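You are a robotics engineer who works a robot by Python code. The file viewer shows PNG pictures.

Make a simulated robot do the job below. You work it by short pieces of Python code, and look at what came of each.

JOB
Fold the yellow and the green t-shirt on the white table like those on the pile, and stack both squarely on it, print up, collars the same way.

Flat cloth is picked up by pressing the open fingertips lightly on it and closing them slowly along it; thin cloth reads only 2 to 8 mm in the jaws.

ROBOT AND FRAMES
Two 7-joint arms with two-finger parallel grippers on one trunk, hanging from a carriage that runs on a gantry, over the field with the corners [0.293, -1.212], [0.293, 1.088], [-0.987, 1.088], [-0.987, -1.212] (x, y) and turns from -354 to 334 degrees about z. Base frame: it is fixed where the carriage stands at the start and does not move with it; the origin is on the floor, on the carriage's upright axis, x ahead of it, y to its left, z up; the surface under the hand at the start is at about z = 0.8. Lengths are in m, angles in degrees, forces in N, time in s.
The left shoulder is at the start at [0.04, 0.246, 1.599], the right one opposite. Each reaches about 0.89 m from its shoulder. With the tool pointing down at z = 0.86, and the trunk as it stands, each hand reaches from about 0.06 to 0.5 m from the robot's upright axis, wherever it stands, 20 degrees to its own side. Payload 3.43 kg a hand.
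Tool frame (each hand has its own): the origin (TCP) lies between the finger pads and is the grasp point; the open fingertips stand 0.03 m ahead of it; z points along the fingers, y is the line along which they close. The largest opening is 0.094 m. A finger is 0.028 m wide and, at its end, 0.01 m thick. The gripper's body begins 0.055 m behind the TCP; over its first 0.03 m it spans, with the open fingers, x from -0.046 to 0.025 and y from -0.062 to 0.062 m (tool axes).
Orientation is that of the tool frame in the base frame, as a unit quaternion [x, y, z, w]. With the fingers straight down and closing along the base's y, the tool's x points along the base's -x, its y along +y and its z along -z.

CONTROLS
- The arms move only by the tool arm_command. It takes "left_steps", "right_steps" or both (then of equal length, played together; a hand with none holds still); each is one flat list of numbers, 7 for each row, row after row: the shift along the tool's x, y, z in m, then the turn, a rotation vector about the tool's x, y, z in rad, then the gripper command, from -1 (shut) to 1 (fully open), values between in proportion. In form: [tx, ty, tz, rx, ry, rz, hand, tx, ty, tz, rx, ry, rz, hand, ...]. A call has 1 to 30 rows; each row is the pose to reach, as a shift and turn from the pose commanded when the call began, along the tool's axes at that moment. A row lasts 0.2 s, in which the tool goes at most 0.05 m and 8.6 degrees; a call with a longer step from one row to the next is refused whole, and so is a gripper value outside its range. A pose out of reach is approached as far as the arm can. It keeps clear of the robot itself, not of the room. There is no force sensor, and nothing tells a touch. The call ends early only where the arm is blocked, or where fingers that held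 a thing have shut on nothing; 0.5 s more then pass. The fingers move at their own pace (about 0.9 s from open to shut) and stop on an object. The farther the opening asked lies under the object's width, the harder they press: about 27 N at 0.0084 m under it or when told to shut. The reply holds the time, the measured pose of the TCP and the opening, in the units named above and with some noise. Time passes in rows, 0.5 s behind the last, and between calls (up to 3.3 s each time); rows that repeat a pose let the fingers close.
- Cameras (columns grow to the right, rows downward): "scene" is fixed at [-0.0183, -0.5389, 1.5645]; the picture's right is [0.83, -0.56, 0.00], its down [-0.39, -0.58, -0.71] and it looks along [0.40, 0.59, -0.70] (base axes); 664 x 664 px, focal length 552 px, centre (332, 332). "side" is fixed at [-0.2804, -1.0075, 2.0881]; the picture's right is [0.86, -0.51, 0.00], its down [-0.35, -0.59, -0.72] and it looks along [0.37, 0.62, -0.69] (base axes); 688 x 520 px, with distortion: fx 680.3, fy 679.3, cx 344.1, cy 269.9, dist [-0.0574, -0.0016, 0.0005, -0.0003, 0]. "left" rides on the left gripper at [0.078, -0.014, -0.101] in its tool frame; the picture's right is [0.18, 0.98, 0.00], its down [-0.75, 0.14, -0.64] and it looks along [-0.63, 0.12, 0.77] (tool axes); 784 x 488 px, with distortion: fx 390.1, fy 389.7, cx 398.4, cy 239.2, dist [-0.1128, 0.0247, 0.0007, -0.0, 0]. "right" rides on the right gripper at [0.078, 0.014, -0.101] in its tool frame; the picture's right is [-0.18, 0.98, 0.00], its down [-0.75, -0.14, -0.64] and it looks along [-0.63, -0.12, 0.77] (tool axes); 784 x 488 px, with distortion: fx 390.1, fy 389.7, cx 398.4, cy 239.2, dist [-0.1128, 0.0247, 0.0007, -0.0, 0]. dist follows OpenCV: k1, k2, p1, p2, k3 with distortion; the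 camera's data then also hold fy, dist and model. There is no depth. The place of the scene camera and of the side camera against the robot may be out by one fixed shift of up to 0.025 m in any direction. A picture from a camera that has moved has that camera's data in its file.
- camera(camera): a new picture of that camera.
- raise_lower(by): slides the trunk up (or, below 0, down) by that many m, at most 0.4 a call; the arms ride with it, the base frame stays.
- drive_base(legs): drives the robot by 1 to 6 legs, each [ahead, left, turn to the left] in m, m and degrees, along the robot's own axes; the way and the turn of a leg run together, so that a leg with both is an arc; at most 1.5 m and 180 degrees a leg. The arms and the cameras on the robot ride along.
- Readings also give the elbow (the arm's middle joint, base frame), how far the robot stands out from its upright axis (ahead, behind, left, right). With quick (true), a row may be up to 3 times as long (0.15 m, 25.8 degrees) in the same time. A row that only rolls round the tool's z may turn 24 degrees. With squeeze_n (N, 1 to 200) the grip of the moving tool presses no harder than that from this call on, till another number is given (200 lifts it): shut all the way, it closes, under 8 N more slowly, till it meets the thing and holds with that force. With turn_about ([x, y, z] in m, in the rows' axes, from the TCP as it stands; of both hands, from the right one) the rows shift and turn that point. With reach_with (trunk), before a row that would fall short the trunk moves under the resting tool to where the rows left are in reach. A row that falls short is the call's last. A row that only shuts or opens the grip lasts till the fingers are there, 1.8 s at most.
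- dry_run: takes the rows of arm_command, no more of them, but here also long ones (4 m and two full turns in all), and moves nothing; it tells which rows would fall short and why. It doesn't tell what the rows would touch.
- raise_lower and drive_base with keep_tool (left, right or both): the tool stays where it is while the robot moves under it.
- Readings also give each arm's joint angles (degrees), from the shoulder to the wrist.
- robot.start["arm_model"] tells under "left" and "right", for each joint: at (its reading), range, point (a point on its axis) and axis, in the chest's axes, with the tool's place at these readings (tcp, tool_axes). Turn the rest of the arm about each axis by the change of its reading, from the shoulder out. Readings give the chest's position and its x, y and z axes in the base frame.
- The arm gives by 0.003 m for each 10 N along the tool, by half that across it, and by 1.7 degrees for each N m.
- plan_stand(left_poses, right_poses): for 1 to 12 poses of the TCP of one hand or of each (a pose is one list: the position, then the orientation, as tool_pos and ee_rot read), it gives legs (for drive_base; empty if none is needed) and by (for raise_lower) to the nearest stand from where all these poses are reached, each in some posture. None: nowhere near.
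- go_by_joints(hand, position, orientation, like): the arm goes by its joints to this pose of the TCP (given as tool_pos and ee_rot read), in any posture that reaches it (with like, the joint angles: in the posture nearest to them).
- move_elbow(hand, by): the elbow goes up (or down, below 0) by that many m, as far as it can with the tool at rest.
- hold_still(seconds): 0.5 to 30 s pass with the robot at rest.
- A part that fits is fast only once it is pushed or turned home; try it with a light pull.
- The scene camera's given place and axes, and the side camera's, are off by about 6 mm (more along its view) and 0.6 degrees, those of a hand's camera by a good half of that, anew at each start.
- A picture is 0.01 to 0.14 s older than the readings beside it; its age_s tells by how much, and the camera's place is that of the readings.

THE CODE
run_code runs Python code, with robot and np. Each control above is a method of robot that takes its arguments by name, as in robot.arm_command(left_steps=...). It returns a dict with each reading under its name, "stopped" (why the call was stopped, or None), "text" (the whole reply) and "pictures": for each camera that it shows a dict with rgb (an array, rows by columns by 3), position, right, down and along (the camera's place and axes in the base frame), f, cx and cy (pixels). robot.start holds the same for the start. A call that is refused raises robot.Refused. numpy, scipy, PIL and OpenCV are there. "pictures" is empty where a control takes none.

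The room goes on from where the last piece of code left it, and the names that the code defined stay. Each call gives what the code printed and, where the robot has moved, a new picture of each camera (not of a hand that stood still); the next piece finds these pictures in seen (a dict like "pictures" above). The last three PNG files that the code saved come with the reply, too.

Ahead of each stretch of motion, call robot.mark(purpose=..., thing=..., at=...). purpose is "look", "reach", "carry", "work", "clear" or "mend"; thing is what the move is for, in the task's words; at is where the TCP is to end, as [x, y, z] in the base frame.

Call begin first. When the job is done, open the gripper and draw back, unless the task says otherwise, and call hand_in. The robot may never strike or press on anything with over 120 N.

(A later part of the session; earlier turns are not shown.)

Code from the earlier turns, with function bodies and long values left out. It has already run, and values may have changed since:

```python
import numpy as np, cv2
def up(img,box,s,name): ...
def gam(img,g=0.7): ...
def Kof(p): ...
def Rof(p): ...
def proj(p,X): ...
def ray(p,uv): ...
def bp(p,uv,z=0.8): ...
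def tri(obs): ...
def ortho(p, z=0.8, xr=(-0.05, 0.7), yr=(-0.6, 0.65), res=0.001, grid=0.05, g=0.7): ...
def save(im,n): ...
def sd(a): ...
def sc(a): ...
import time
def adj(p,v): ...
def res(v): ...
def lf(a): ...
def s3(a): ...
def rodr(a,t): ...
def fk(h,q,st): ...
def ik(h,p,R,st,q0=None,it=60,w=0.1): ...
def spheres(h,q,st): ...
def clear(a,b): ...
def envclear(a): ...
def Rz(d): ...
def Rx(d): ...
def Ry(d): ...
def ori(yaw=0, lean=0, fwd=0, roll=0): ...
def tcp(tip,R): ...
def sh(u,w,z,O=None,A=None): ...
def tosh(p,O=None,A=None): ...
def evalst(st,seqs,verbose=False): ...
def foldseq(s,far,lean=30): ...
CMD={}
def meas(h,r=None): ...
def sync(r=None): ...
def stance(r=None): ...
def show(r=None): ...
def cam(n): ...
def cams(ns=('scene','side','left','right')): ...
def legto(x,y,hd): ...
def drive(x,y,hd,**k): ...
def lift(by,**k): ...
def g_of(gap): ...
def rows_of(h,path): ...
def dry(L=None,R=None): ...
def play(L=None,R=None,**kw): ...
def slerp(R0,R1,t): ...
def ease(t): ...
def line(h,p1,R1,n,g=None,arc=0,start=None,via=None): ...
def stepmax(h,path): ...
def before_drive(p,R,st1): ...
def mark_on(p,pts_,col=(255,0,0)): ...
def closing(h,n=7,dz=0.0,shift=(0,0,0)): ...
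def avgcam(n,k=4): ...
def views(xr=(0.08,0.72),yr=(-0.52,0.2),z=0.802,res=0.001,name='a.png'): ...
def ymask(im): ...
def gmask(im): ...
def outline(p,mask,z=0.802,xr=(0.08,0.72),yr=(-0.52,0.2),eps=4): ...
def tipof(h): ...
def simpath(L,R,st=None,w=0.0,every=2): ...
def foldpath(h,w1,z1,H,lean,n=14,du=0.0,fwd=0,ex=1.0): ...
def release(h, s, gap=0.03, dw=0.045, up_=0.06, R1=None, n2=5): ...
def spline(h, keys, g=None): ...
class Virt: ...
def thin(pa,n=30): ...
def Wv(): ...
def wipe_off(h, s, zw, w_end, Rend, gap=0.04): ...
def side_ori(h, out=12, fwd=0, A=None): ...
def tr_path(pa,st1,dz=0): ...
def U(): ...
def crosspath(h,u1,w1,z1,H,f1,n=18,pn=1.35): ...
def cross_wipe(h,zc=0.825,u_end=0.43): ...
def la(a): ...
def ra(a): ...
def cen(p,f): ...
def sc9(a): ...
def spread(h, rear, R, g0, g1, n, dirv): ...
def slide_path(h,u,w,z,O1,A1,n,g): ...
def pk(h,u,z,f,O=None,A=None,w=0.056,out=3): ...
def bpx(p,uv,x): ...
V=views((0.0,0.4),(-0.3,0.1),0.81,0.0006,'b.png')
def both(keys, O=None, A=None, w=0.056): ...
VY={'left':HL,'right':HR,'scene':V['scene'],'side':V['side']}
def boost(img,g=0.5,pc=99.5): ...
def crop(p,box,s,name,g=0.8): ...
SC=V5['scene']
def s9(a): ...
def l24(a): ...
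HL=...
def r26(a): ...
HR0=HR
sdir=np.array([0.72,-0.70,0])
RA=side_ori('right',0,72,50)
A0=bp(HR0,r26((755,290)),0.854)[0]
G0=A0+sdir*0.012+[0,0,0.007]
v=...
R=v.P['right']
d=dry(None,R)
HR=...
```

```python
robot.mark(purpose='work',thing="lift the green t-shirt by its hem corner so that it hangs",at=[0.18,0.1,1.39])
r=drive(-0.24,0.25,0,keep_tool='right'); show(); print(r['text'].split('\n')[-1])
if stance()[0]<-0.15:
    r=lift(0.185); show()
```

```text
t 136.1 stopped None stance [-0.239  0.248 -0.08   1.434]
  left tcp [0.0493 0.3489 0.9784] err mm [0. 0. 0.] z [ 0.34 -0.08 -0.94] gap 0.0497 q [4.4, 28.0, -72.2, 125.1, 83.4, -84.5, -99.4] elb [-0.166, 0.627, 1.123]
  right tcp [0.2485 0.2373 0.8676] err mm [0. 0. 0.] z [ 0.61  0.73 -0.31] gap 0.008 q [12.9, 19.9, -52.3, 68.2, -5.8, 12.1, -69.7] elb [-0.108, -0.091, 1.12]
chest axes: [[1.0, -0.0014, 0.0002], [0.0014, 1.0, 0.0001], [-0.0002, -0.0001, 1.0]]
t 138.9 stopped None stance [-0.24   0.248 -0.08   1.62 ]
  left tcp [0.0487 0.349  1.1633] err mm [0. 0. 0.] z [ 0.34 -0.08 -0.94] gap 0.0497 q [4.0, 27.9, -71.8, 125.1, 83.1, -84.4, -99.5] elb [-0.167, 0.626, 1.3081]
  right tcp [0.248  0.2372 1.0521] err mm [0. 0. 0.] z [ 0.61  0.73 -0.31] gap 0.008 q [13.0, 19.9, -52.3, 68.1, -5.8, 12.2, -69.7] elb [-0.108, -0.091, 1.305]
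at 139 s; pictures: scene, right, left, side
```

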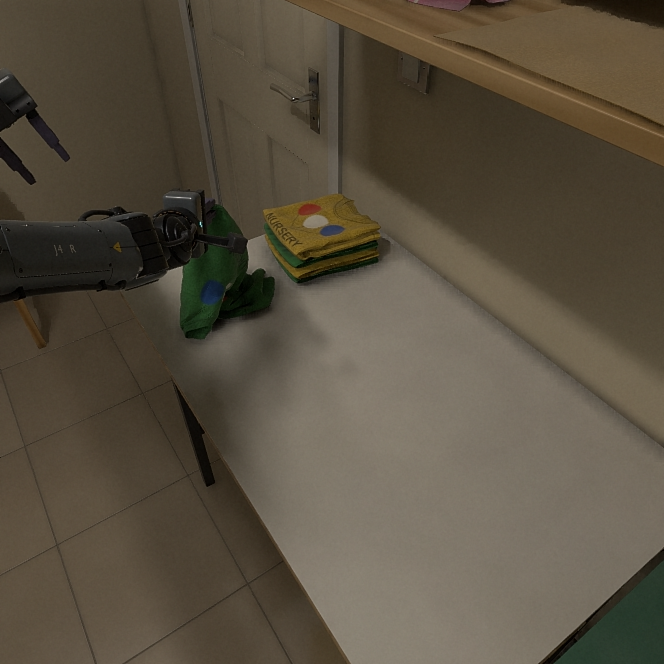

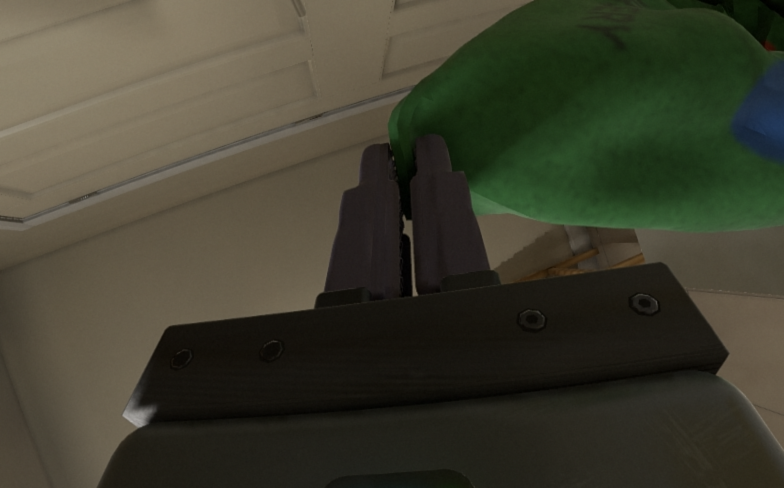

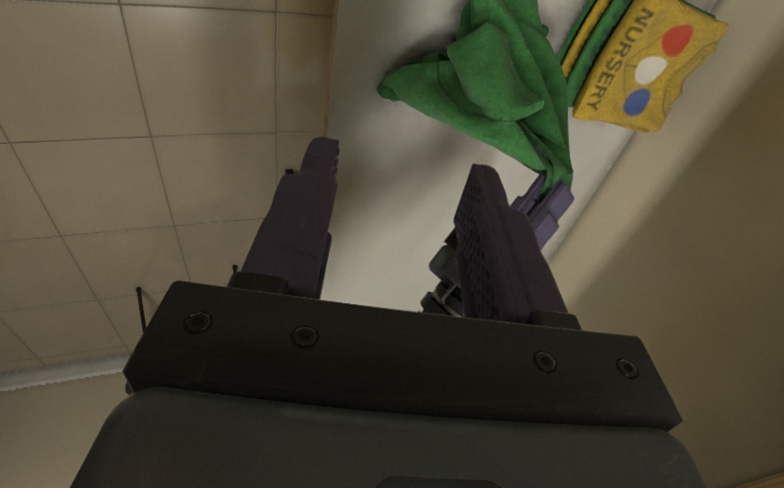

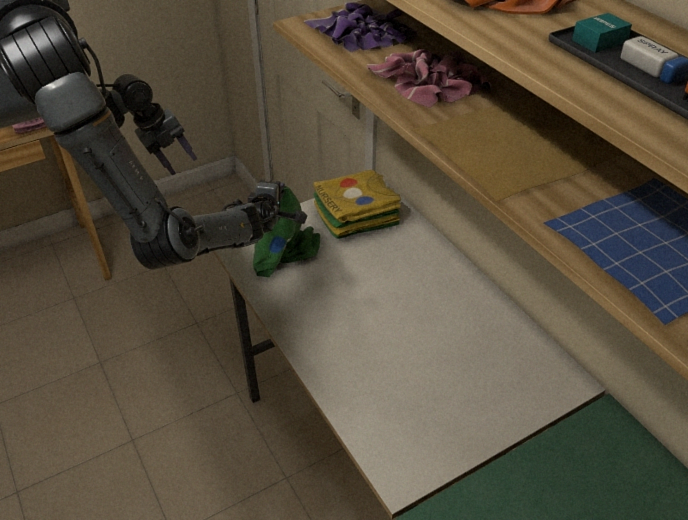

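```python
crop(seen['left'],(360,0,620,220),5,'b.png')
R=spline('right',[(6,(0.235,0.17,1.19),side_ori('right',0,68,45),None),(6,(0.21,0.10,1.31),side_ori('right',0,65,40),None)])
d=dry(None,R); print(stepmax('right',R),d)
if d.startswith('every'):
    play(None,R); show()
    def lookall():
        global HL,HR,V
        V={n:avgcam(n,5) for n in ['scene','side']}; HL=avgcam('left');HR=avgcam('right')
    def gbox(p,pad=15,excl=None):
        m=gmask(cv2.GaussianBlur(p['rgb'],(3,3),0)).astype(np.uint8)
        if excl is not None: m[excl[1]:excl[3],excl[0]:excl[2]]=0
        n,l,s,c=cv2.connectedComponentsWithStats(m); k=1+np.argmax(s[1:,4]); x,y,w,h=s[k,:4]
        return (max(0,x-pad),max(0,y-pad),min(p['rgb'].shape[1],x+w+pad),min(p['rgb'].shape[0],y+h+pad))
    def gcrop(p,name,box=None,size=1000,g=0.8):
        box=gbox(p) if box is None else box; s=size/max(box[2]-box[0],box[3]-box[1]); im=crop(p,box,s,None,g)
        st=20 if s>2.5 else 50
        for x in range((box[0]//st+1)*st,box[2],st): X=int((x-box[0]+.5)*s); cv2.line(im,(X,0),(X,8),(255,0,0),1); cv2.putText(im,str(x),(X-14,22),0,0.45,(255,0,0),1)
        for y in range((box[1]//st+1)*st,box[3],st): Y=int((y-box[1]+.5)*s); cv2.line(im,(0,Y),(8,Y),(255,0,0),1); cv2.putText(im,str(y),(10,Y+5),0,0.45,(255,0,0),1)
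        print(name,'box',[int(b) for b in box],'scale',round(s,3)); save(im,name)
    lookall(); gcrop(V['scene'],'a.png'); gcrop(HL,'c.png')
```

```text
(np.float64(0.032), np.float64(1.1)) every row is in reach
  >> ["right joints allow a turn about the tool's z of: [220.0, -140.0]"]
t 142.2 stopped None stance [-0.24   0.248 -0.08   1.62 ]
  left tcp [0.0488 0.3491 1.1635] err mm [0.1 0.1 0.2] z [ 0.34 -0.08 -0.94] gap 0.0497 q [4.1, 28.0, -71.9, 125.1, 83.1, -84.4, -99.3] elb [-0.167, 0.627, 1.308]
  right tcp [0.1882 0.0831 1.3235] err mm [-1.   0.6  0.8] z [ 0.7   0.58 -0.42] gap 0.008 q [-2.4, 64.0, -30.4, 133.1, -10.3, -21.9, -36.1] elb [-0.18, -0.296, 1.456]
a.png box [127, 79, 301, 369] scale 3.448
c.png box [381, 224, 479, 332] scale 9.259
at 144 s; pictures: scene, right, side, b.png, a.png, c.png
```

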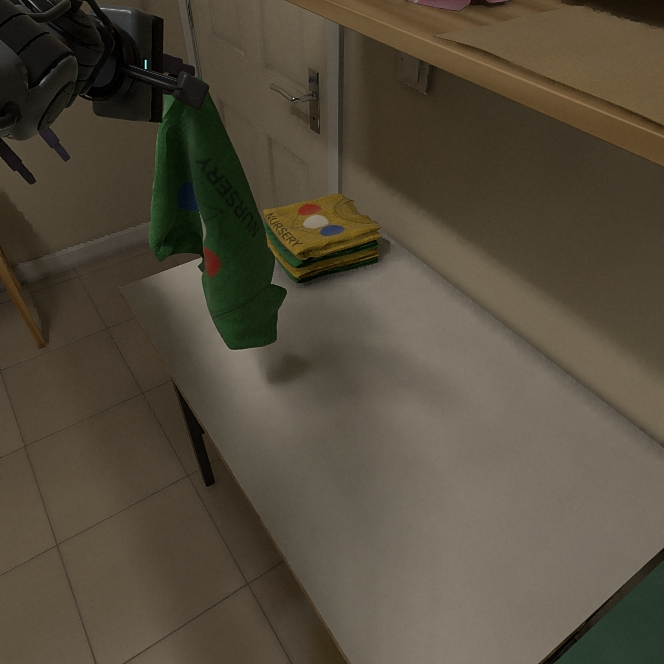

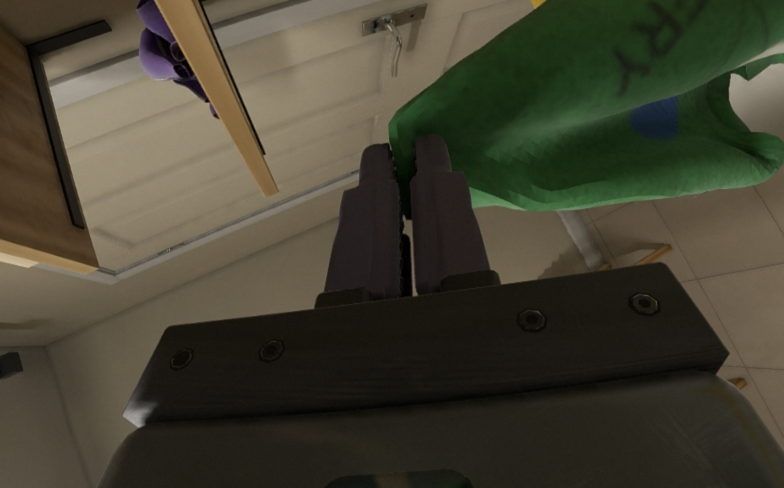

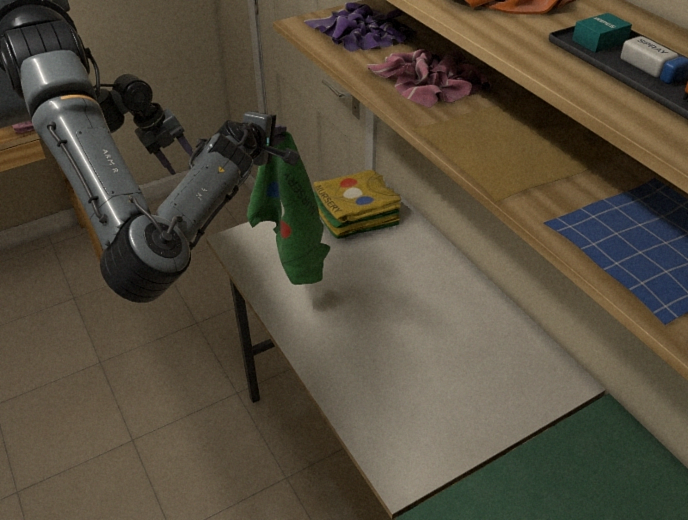

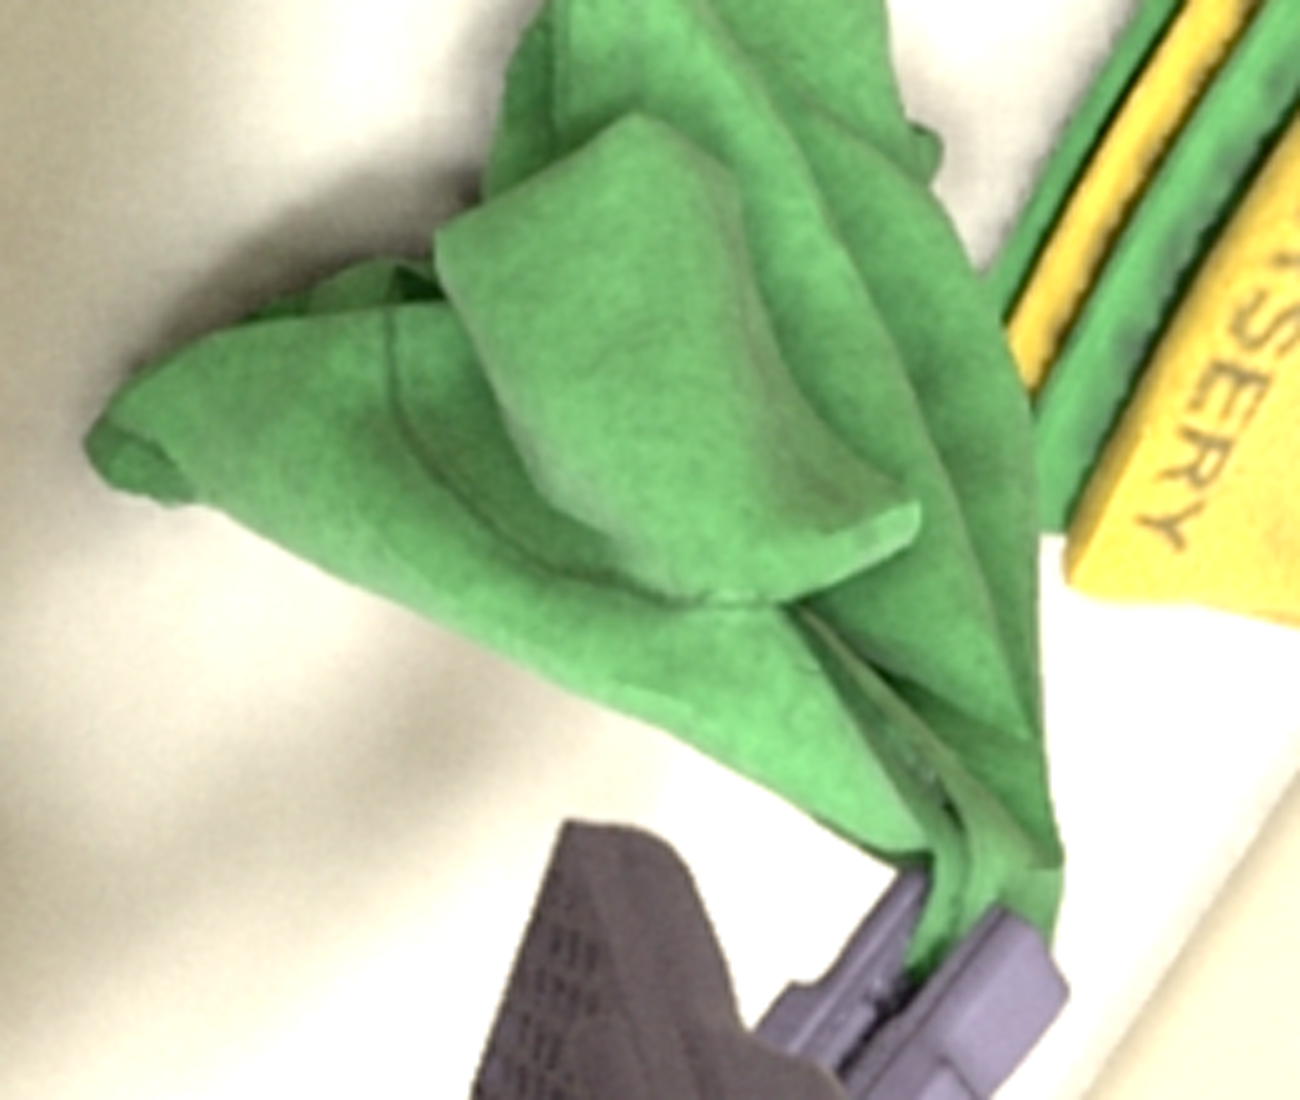

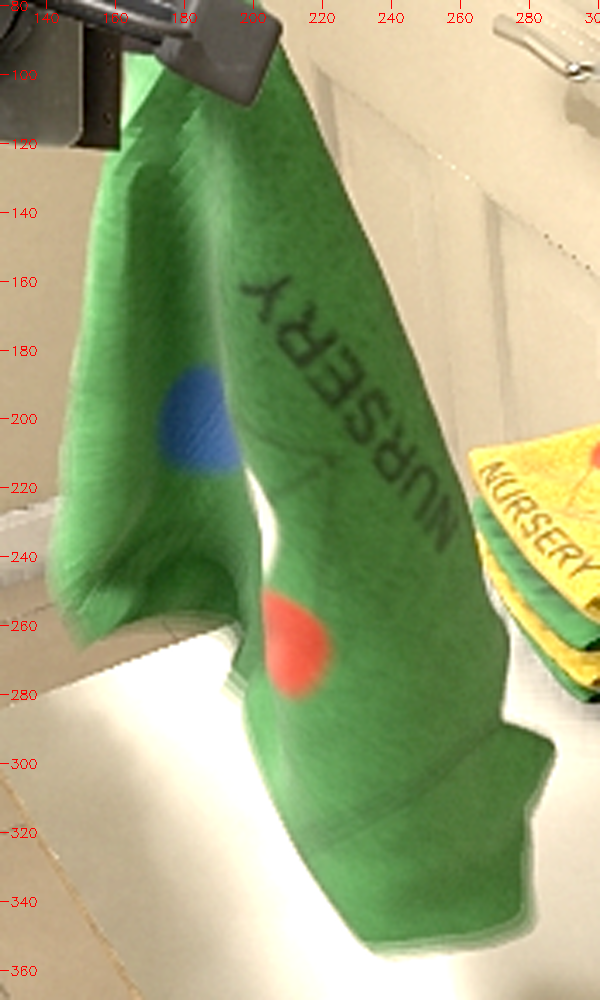

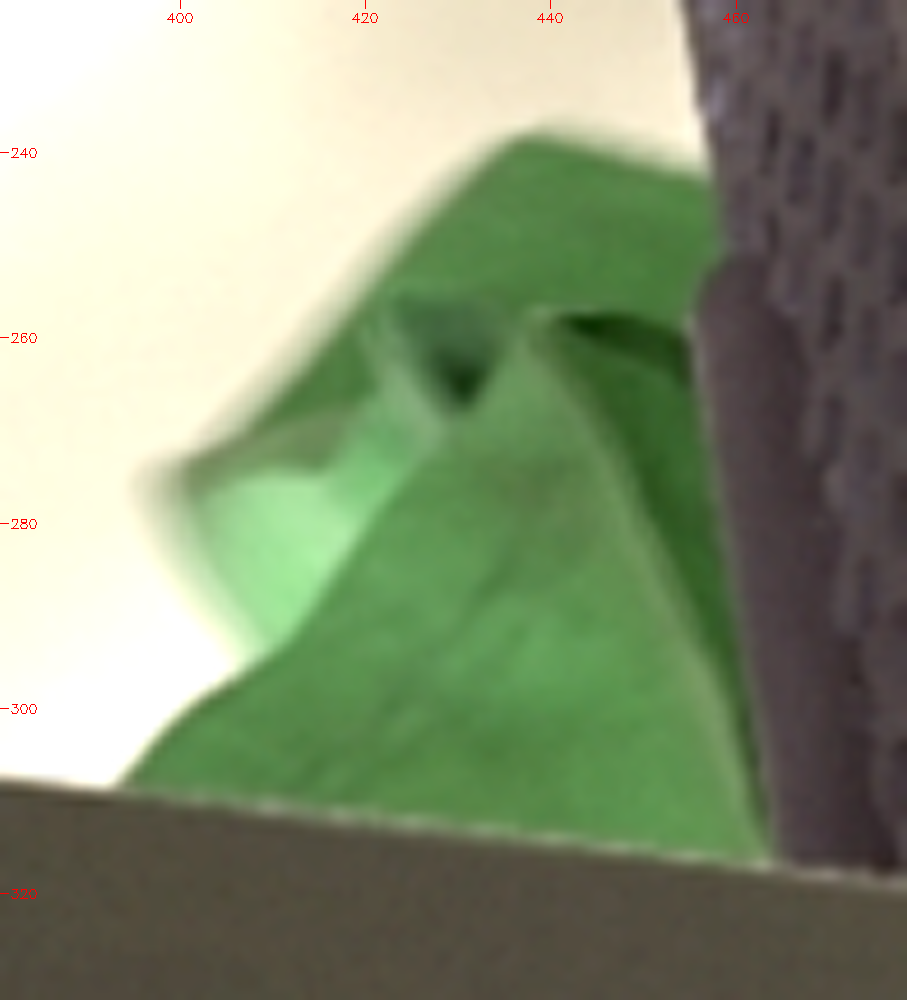

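```python
RL=side_ori('left',0,80,-56)
L=spline('left',[(12,(0.19,0.35,1.09),RL,g_of(0.05))])
d=dry(L); print(stepmax('left',L),d)
if d.startswith('every') and stepmax('left',L)[1]<8.6:
    robot.mark(purpose='reach',thing="hem corner of the green t-shirt",at=[0.22,0.2,1.0])
    play(L); show(); lookall(); gcrop(HL,'a.png',(100,0,700,320),1400); gcrop(V['scene'],'b.png')
```

```text
(np.float64(0.014), np.float64(6.5)) every row is in reach
  >> ["left joints allow a turn about the tool's z of: [150.0, -290.0]"]
t 149.7 stopped None stance [-0.24   0.248 -0.08   1.619]
  left tcp [0.1735 0.375  1.0953] err mm [0.  0.5 0.1] z [ 0.55 -0.82 -0.17] gap 0.0497 q [-9.2, 13.9, -1.0, 77.9, -55.6, 13.7, -99.6] elb [-0.221, 0.575, 1.289]
  right tcp [0.1883 0.0831 1.3232] err mm [-0.9  0.6  0.5] z [ 0.69  0.58 -0.42] gap 0.008 q [-2.4, 64.0, -30.4, 133.1, -10.3, -21.8, -36.2] elb [-0.18, -0.296, 1.456]
a.png box [100, 0, 700, 320] scale 2.333
b.png box [131, 79, 335, 364] scale 3.509
at 150 s; pictures: scene, left, side, a.png, b.png
```

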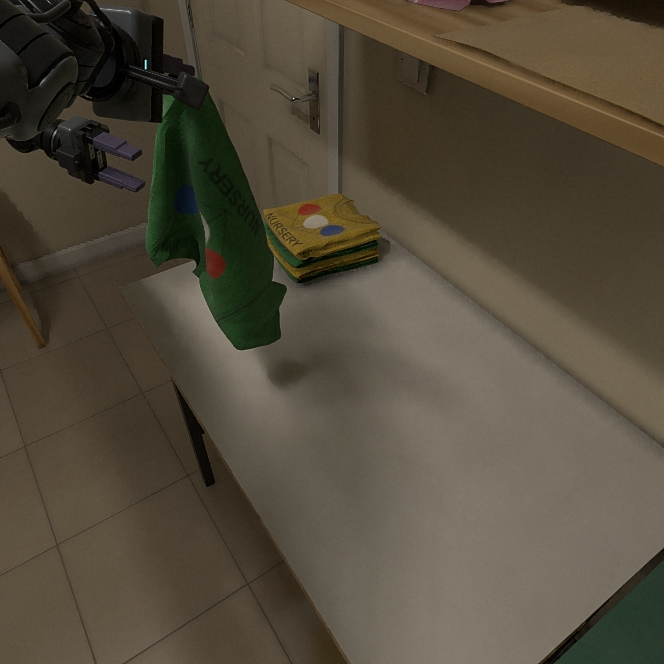

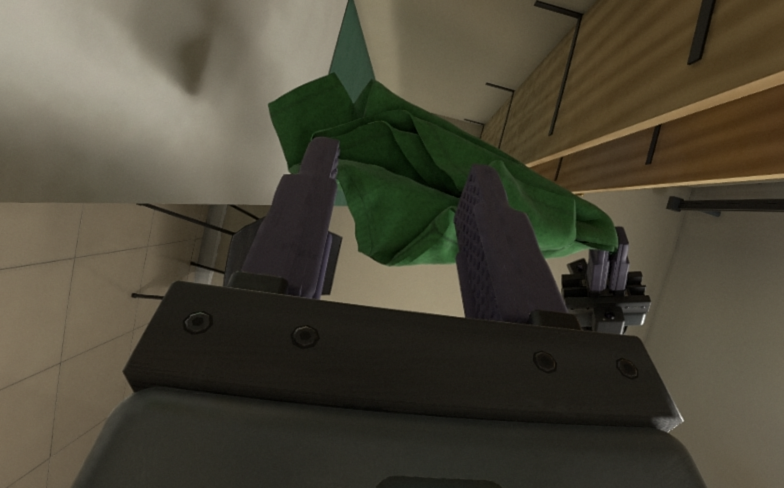

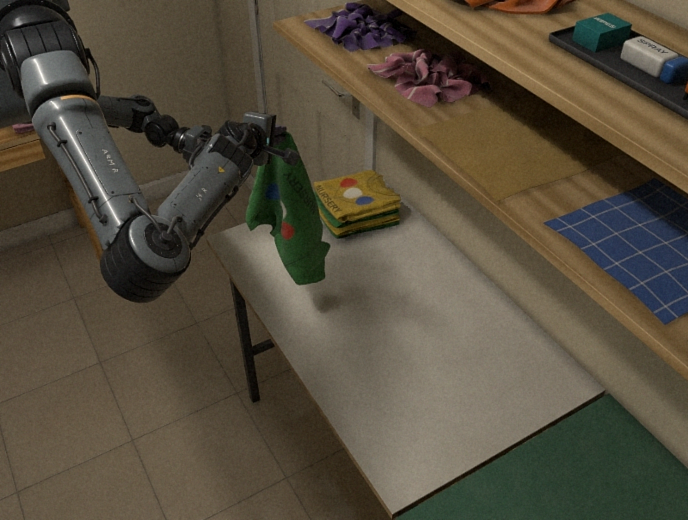

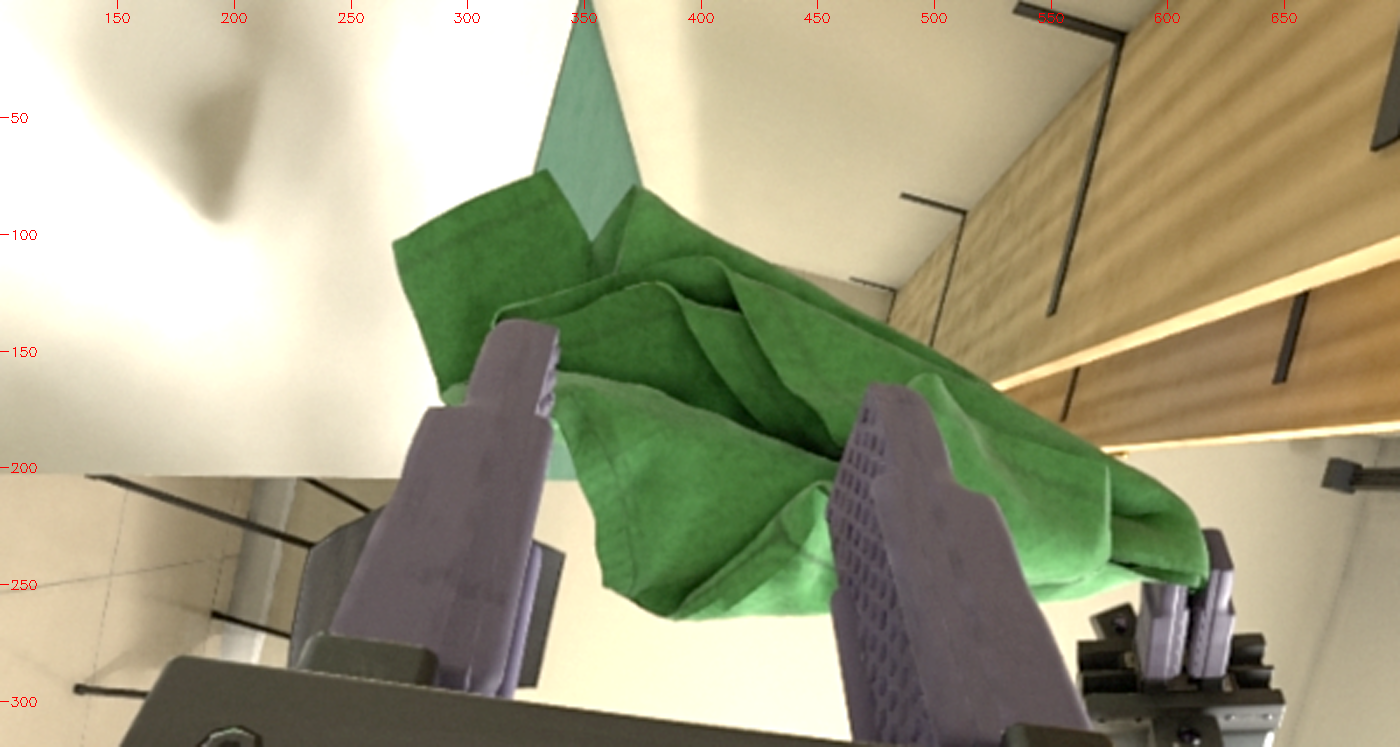

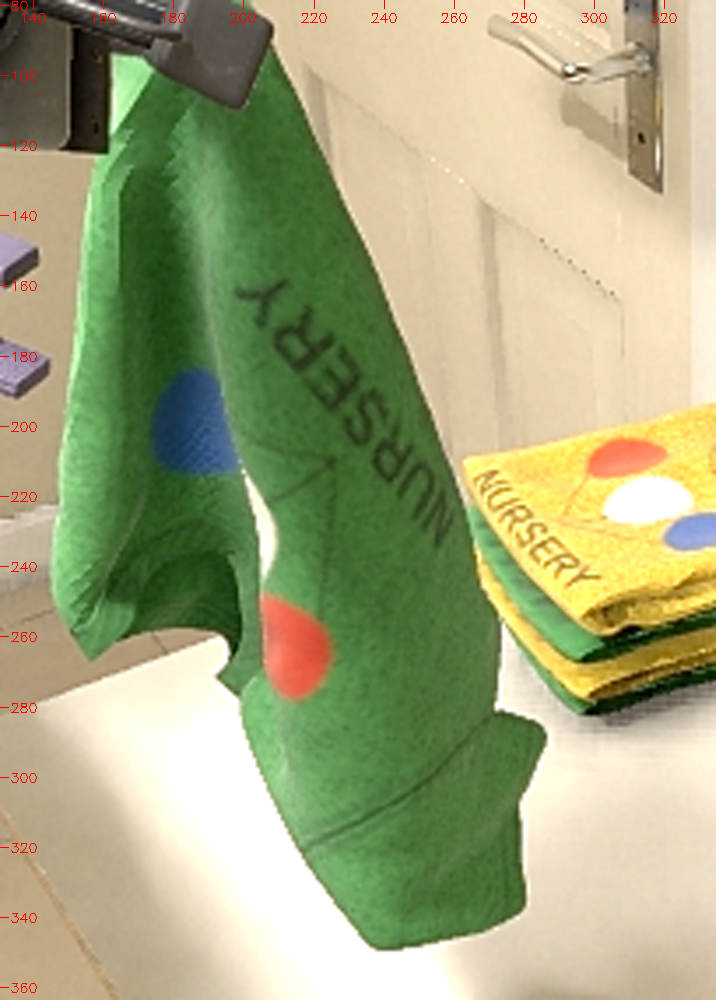

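```python
def upright(p,target,half=0.25,size=1000,asp=0.7,g=0.8):
    # virtual pinhole at the camera's place, looking at target, world up
    d=np.array(target,float)-p['position']; D=np.linalg.norm(d); a=d/D; r=np.cross(a,[0,0,1.]); r/=np.linalg.norm(r); dn=np.cross(a,r)
    W=int(size*asp); f=size/2/(half/D)
    q=dict(position=p['position'],right=r,down=dn,along=a,f=f,cx=W/2,cy=size/2)
    X,Y=np.meshgrid(np.arange(W),np.arange(size))
    pts_=p['position']+a+((X.ravel()-W/2)/f)[:,None]*r+((Y.ravel()-size/2)/f)[:,None]*dn
    u=proj(p,pts_).reshape(size,W,2).astype(np.float32)
    q['rgb']=boost(cv2.remap(p['rgb'],u[...,0],u[...,1],cv2.INTER_CUBIC),g); return q
HL=avgcam('left',10); V['scene']=avgcam('scene',8)
Q1=upright(HL,(0.235,0.14,1.09),0.24,1100); Q2=upright(HL,(0.25,0.14,0.99),0.10,1100)
save(np.hstack([Q1['rgb'],Q2['rgb']]),'a.png')
print('collar tip blue',tri([(V['scene'],np.array((156.5,266))),(HL,np.array((359,252)))]))
print('sleeve tip',tri([(V['scene'],np.array((238,348))),(HL,np.array((269,104)))]))
print('cuff corner',tri([(V['scene'],np.array((286,288))),(HL,np.array((335,73)))]))
for y in [0.12,0.15,0.18,0.21]:
    r=ray(HL,(312,137))[0]; X=HL['position']+r*(y-HL['position'][1])/r[1]; print(X.round(3),np.linalg.norm(X-tipof('right')).round(3),proj(V['scene'],X).round())
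```

```text
collar tip blue (array([0.12708446, 0.13001113, 1.05935485]), [array([-0.7,  0.2]), array([ 0.4, -1. ])])
sleeve tip (array([0.22970126, 0.06977811, 0.90460317]), [array([12.5, -9.7]), array([-11.9,  19.4])])
cuff corner (array([0.30340398, 0.07033949, 0.97778407]), [array([ 0.3, -0.4]), array([-0.4,  0.5])])
[0.224 0.12  0.985] 0.326 [[227. 286.]]
[0.22  0.15  0.994] 0.32 [[216. 272.]]
[0.217 0.18  1.003] 0.317 [[205. 259.]]
[0.214 0.21  1.012] 0.318 [[195. 246.]]
at 150 s; pictures: a.png
```

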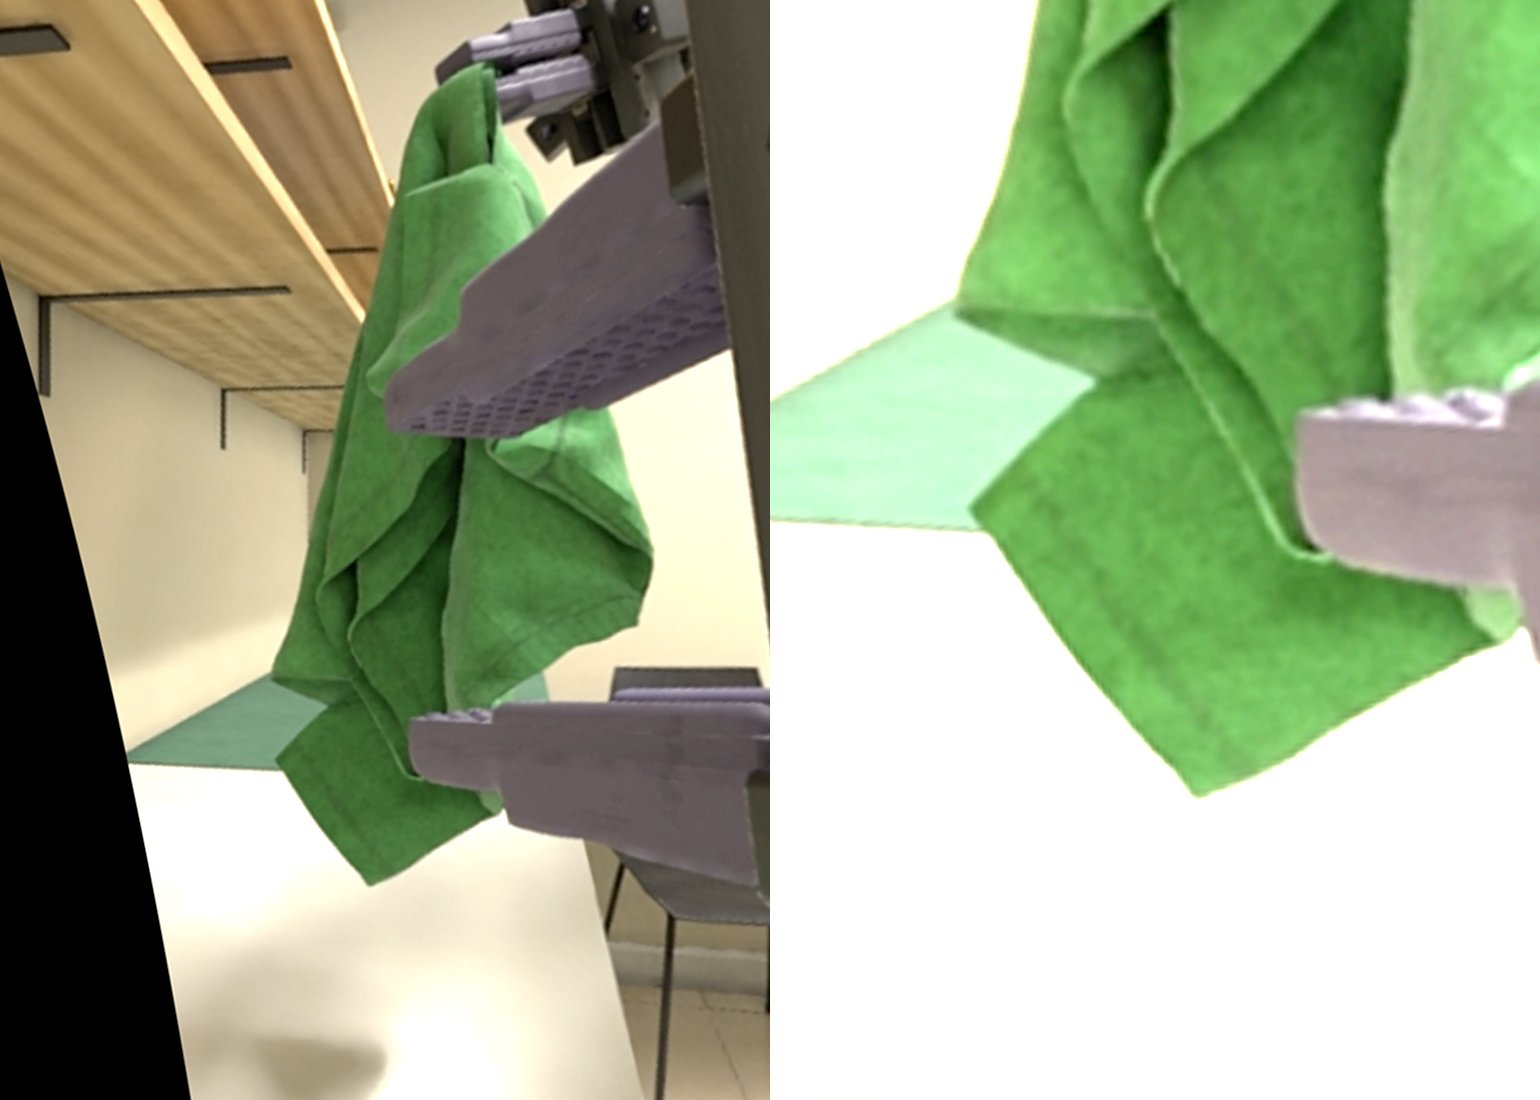

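```python
HL1=HL; tR0=tipof('right'); RR0=CMD['right'][1]
dyaw=25; tR1=tR0+[-0.02,0.05,0.07]
def carry(X): return Rz(dyaw)@(np.array(X)-tR0)+tR1
B0=carry((0.221,0.14,0.991)); print(B0)
RB=ori(-72,0,76)
R=spline('right',[(14,tR1,Rz(dyaw)@RR0,None)])
L=spline('left',[(14,B0-RB[:,2]*0.10+[0,0,0.0],RB,g_of(0.06))])
d=dry(L,R); print(stepmax('left',L),stepmax('right',R),d)
if d.startswith('every') and stepmax('left',L)[1]<8.6:
    play(L,R); show()
```

```text
[0.18306466 0.19090111 1.061     ]
(np.float64(0.005), np.float64(6.3)) (np.float64(0.006), np.float64(1.8)) every row is in reach
  >> ["left joints allow a turn about the tool's z of: [240.0, -190.0]", "right joints allow a turn about the tool's z of: [200.0, -140.0]"]
t 153.1 stopped None stance [-0.24   0.248 -0.08   1.62 ]
  left tcp [0.1439 0.3105 1.0921] err mm [-0.2 -0.4 -0.3] z [ 0.3  -0.92 -0.24] gap 0.0598 q [-4.1, 7.7, 0.9, 73.8, -71.4, -0.2, -16.9] elb [-0.192, 0.54, 1.283]
  right tcp [0.1776 0.1251 1.3934] err mm [-0.9 -0.3  0.7] z [ 0.39  0.82 -0.43] gap 0.008 q [18.2, 63.9, -30.1, 132.0, -37.1, -2.1, -26.4] elb [-0.124, -0.296, 1.473]
at 153 s; pictures: scene, right, left, side
```

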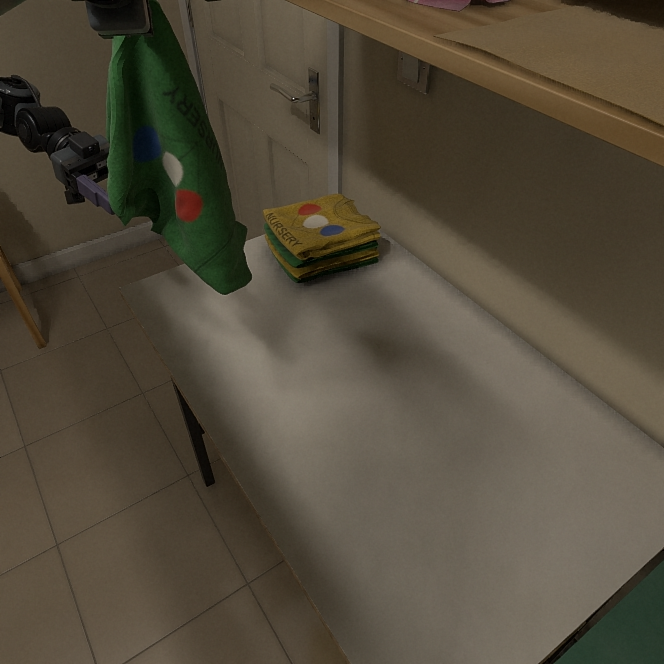

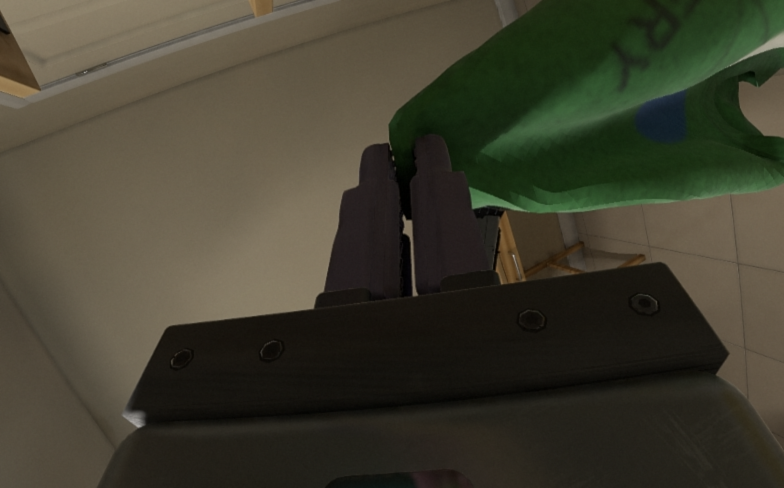

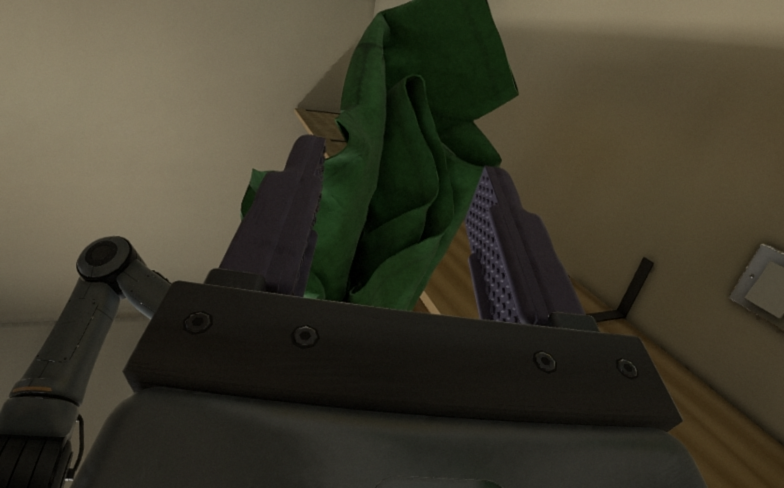

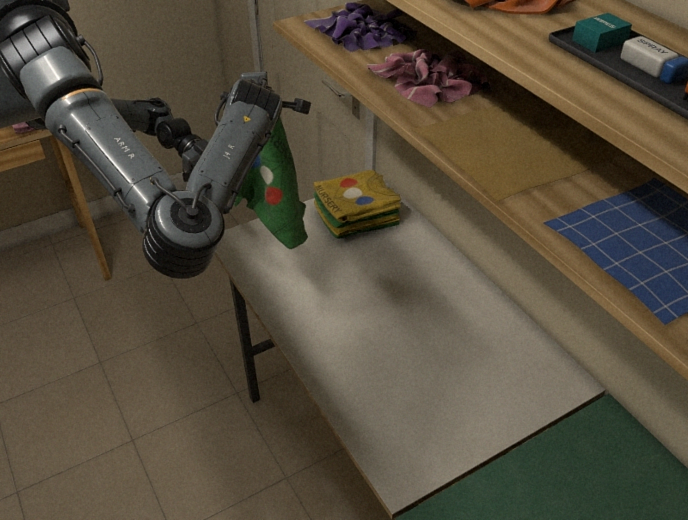

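```python
HL=avgcam('left',8); time.sleep(0.2); HL=avgcam('left',6); V['scene']=avgcam('scene',6)
def vcam(p):
    q=dict(p); q['position']=carry(p['position'])
    for k in ['right','down','along']: q[k]=Rz(dyaw)@p[k]
    return q
Q2v=vcam(Q2)
Q3=upright(HL,B0+[0,0,0.04],0.11,1100); 
im=Q3['rgb'].copy()
for y in [0.10,0.12,0.14,0.16,0.18]:
    r=ray(Q2,(545,556))[0]; X=carry(Q2['position']+r*(y-Q2['position'][1])/r[1]); u=proj(Q3,X)[0]; cv2.circle(im,(int(u[0]),int(u[1])),5,(255,0,0),1); print(y,X.round(3),u.round())
save(im,'a.png')
```

```text
0.1 [0.204 0.156 1.049] [355. 823.]
0.12 [0.193 0.174 1.055] [369. 791.]
0.14 [0.183 0.191 1.06 ] [386. 755.]
0.16 [0.172 0.208 1.066] [406. 712.]
0.18 [0.162 0.225 1.072] [428. 662.]
at 155 s; pictures: a.png
```

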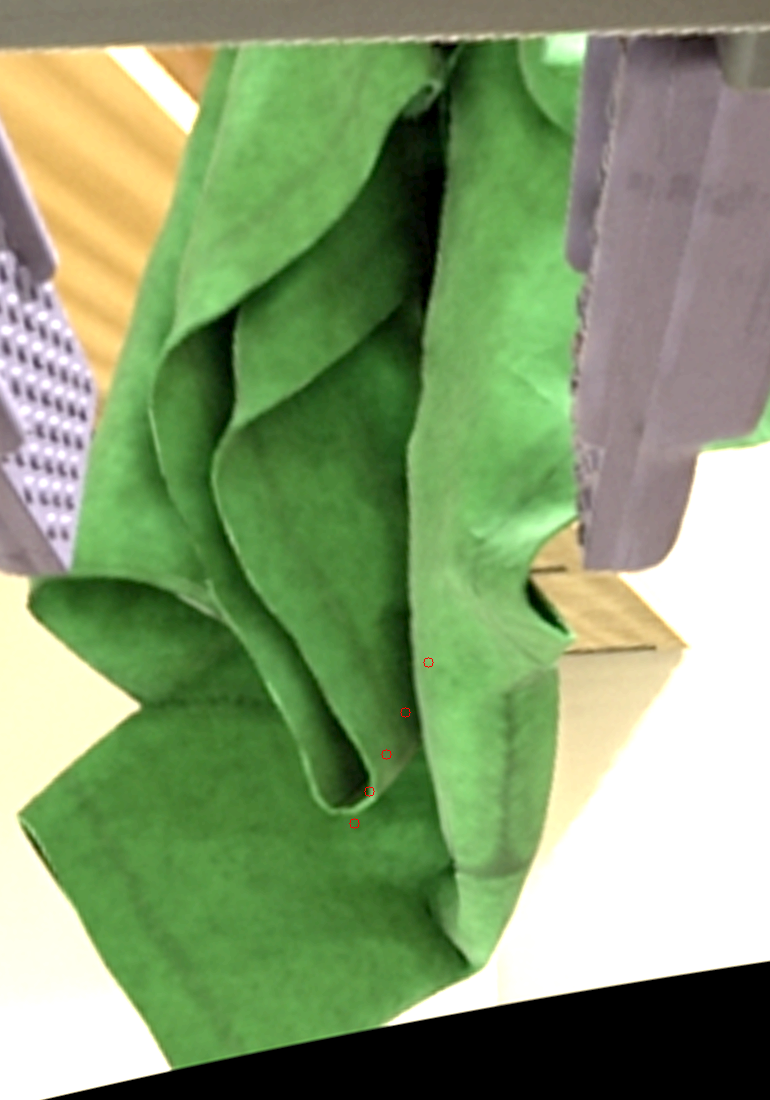

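```python
B1,e=tri([(Q2v,np.array((545,556))),(Q3,np.array((345,812)))]); print(B1,e)
Q3o=Q3
tR0=tipof('right'); RR0=CMD['right'][1]; dyaw=28; tR1=tR0+[-0.01,0.035,0.0]
B0=carry(B1); print(B0)
RB=ori(-76,0,80)
R=spline('right',[(12,tR1,Rz(dyaw)@RR0,None)])
L=spline('left',[(12,B0-RB[:,2]*0.045+[0,0,0.014],RB,g_of(0.04))])
d=dry(L,R); print(stepmax('left',L),stepmax('right',R),d)
if d.startswith('every'):
    play(L,R); show()
```

```text
[0.2029499  0.16028385 1.05029991] [array([-6.7, -3.2]), array([6.1, 2.7])]
[0.18660611 0.20015971 1.05029991]
(np.float64(0.004), np.float64(0.5)) (np.float64(0.003), np.float64(2.3)) every row is in reach
  >> ["left joints allow a turn about the tool's z of: [250.0, -200.0]", "right joints allow a turn about the tool's z of: [220.0, -130.0]"]
t 157.4 stopped None stance [-0.24   0.248 -0.08   1.619]
  left tcp [0.1691 0.272  1.0774] err mm [0.4 0.2 0.1] z [ 0.24 -0.96 -0.17] gap 0.0399 q [6.6, 7.9, -8.8, 57.7, -69.5, 8.0, -21.9] elb [-0.13, 0.536, 1.289]
  right tcp [0.1805 0.1588 1.3932] err mm [-0.9  1.   0.5] z [-0.05  0.91 -0.42] gap 0.008 q [38.5, 51.5, -40.3, 114.6, -59.2, 20.7, -41.5] elb [-0.041, -0.251, 1.456]
at 157 s; pictures: scene, right, left, side
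```

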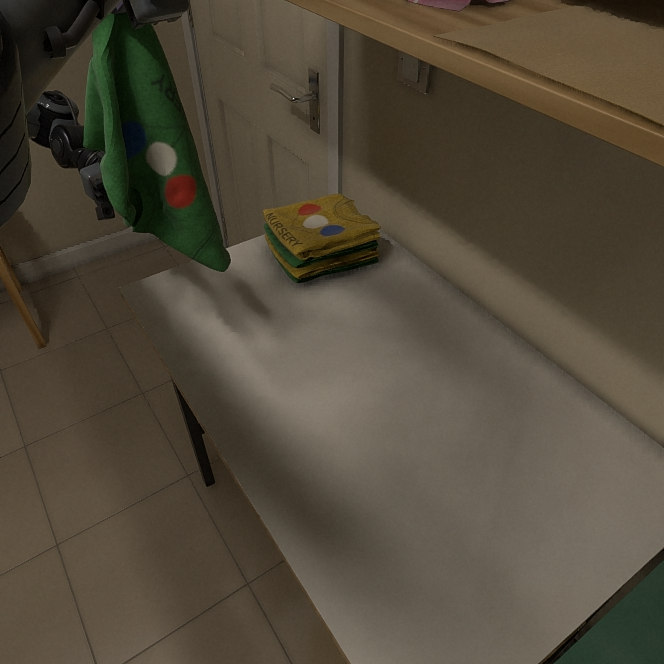

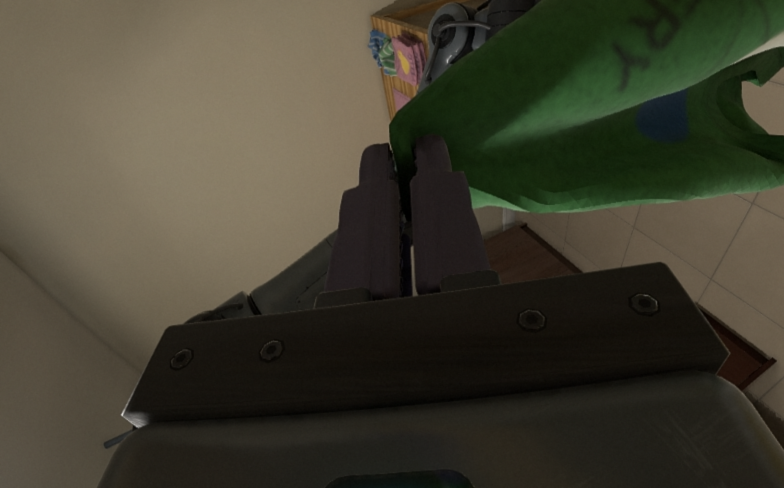

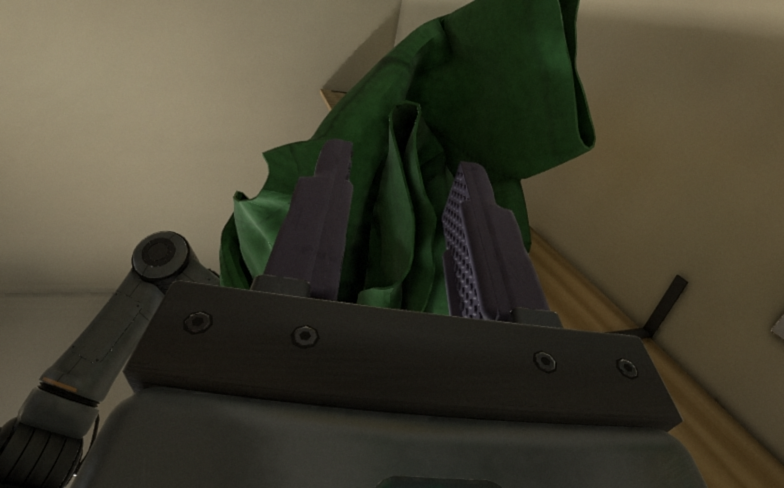

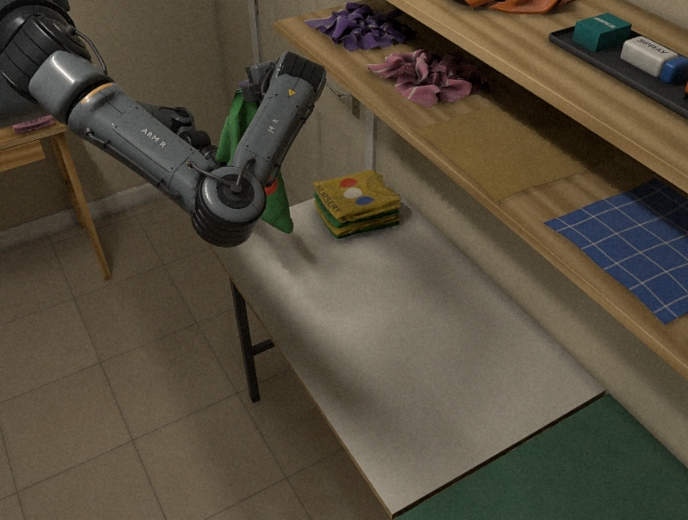

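```python
HL=avgcam('left',8); HL=avgcam('left',6)
Q4=upright(HL,B0+[0,0,0.03],0.08,1100); im=Q4['rgb'].copy()
Q3v=vcam(Q3o)
for dd in [-0.02,-0.01,0,0.01,0.02]:
    r=ray(Q3v,(345,812))[0]; X=Q3v['position']+r*(np.linalg.norm(B0-Q3v['position'])+dd); u=proj(Q4,X)[0]; cv2.circle(im,(int(u[0]),int(u[1])),5,(255,0,0),1); print(dd,X.round(3),u.round())
save(im,'a.png')
```

```text
-0.02 [0.172 0.214 1.05 ] [462. 734.]
-0.01 [0.18  0.207 1.051] [417. 743.]
0 [0.187 0.201 1.051] [377. 751.]
0.01 [0.195 0.195 1.051] [340. 758.]
0.02 [0.203 0.189 1.052] [306. 765.]
at 159 s; pictures: a.png
```

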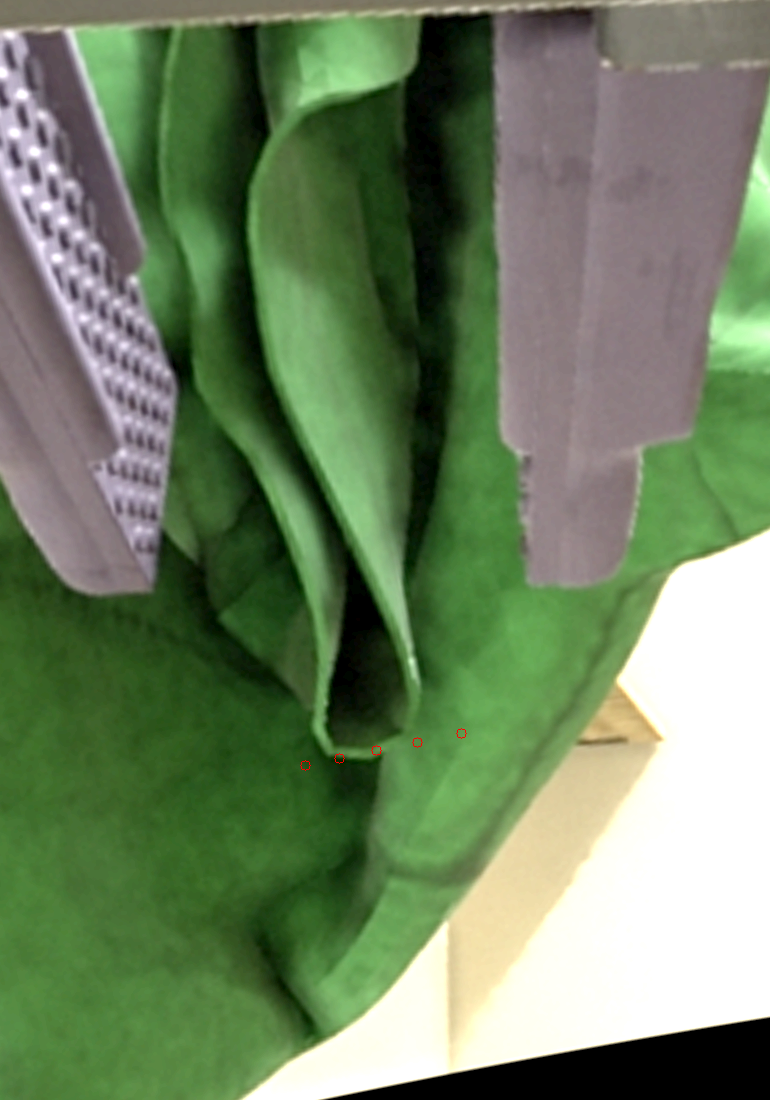

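```python
B2=np.array([0.190,0.199,1.051])
with Virt() as v:
    v.add(spline('left',[(6,B2+RB[:,2]*0.026+[0.001,0,0.019],RB,g_of(0.038))]))
    v.add(closing('left',n=4))
L=v.P['left']; d=dry(L); print(d)
if d.startswith('every'):
    play(L); show(); HL=avgcam('left'); save(upright(HL,B2+[0,0,0.03],0.08,1000)['rgb'],'a.png')
```

```text
every row is in reach
  >> ["left joints allow a turn about the tool's z of: [250.0, -170.0]"]
t 167.5 stopped None stance [-0.24   0.248 -0.08   1.619]
  left tcp [0.1898 0.2025 1.0709] err mm [-0.2 -0.3  0.2] z [ 0.24 -0.96 -0.17] gap 0.0066 q [12.4, 1.7, -13.8, 48.5, -63.3, 7.8, -24.5] elb [-0.097, 0.497, 1.295]
  right tcp [0.1807 0.1584 1.3932] err mm [-0.7  0.6  0.5] z [-0.05  0.91 -0.42] gap 0.008 q [38.4, 51.6, -40.3, 114.7, -59.1, 20.6, -41.4] elb [-0.041, -0.252, 1.457]
at 168 s; pictures: scene, left, side, a.png
```

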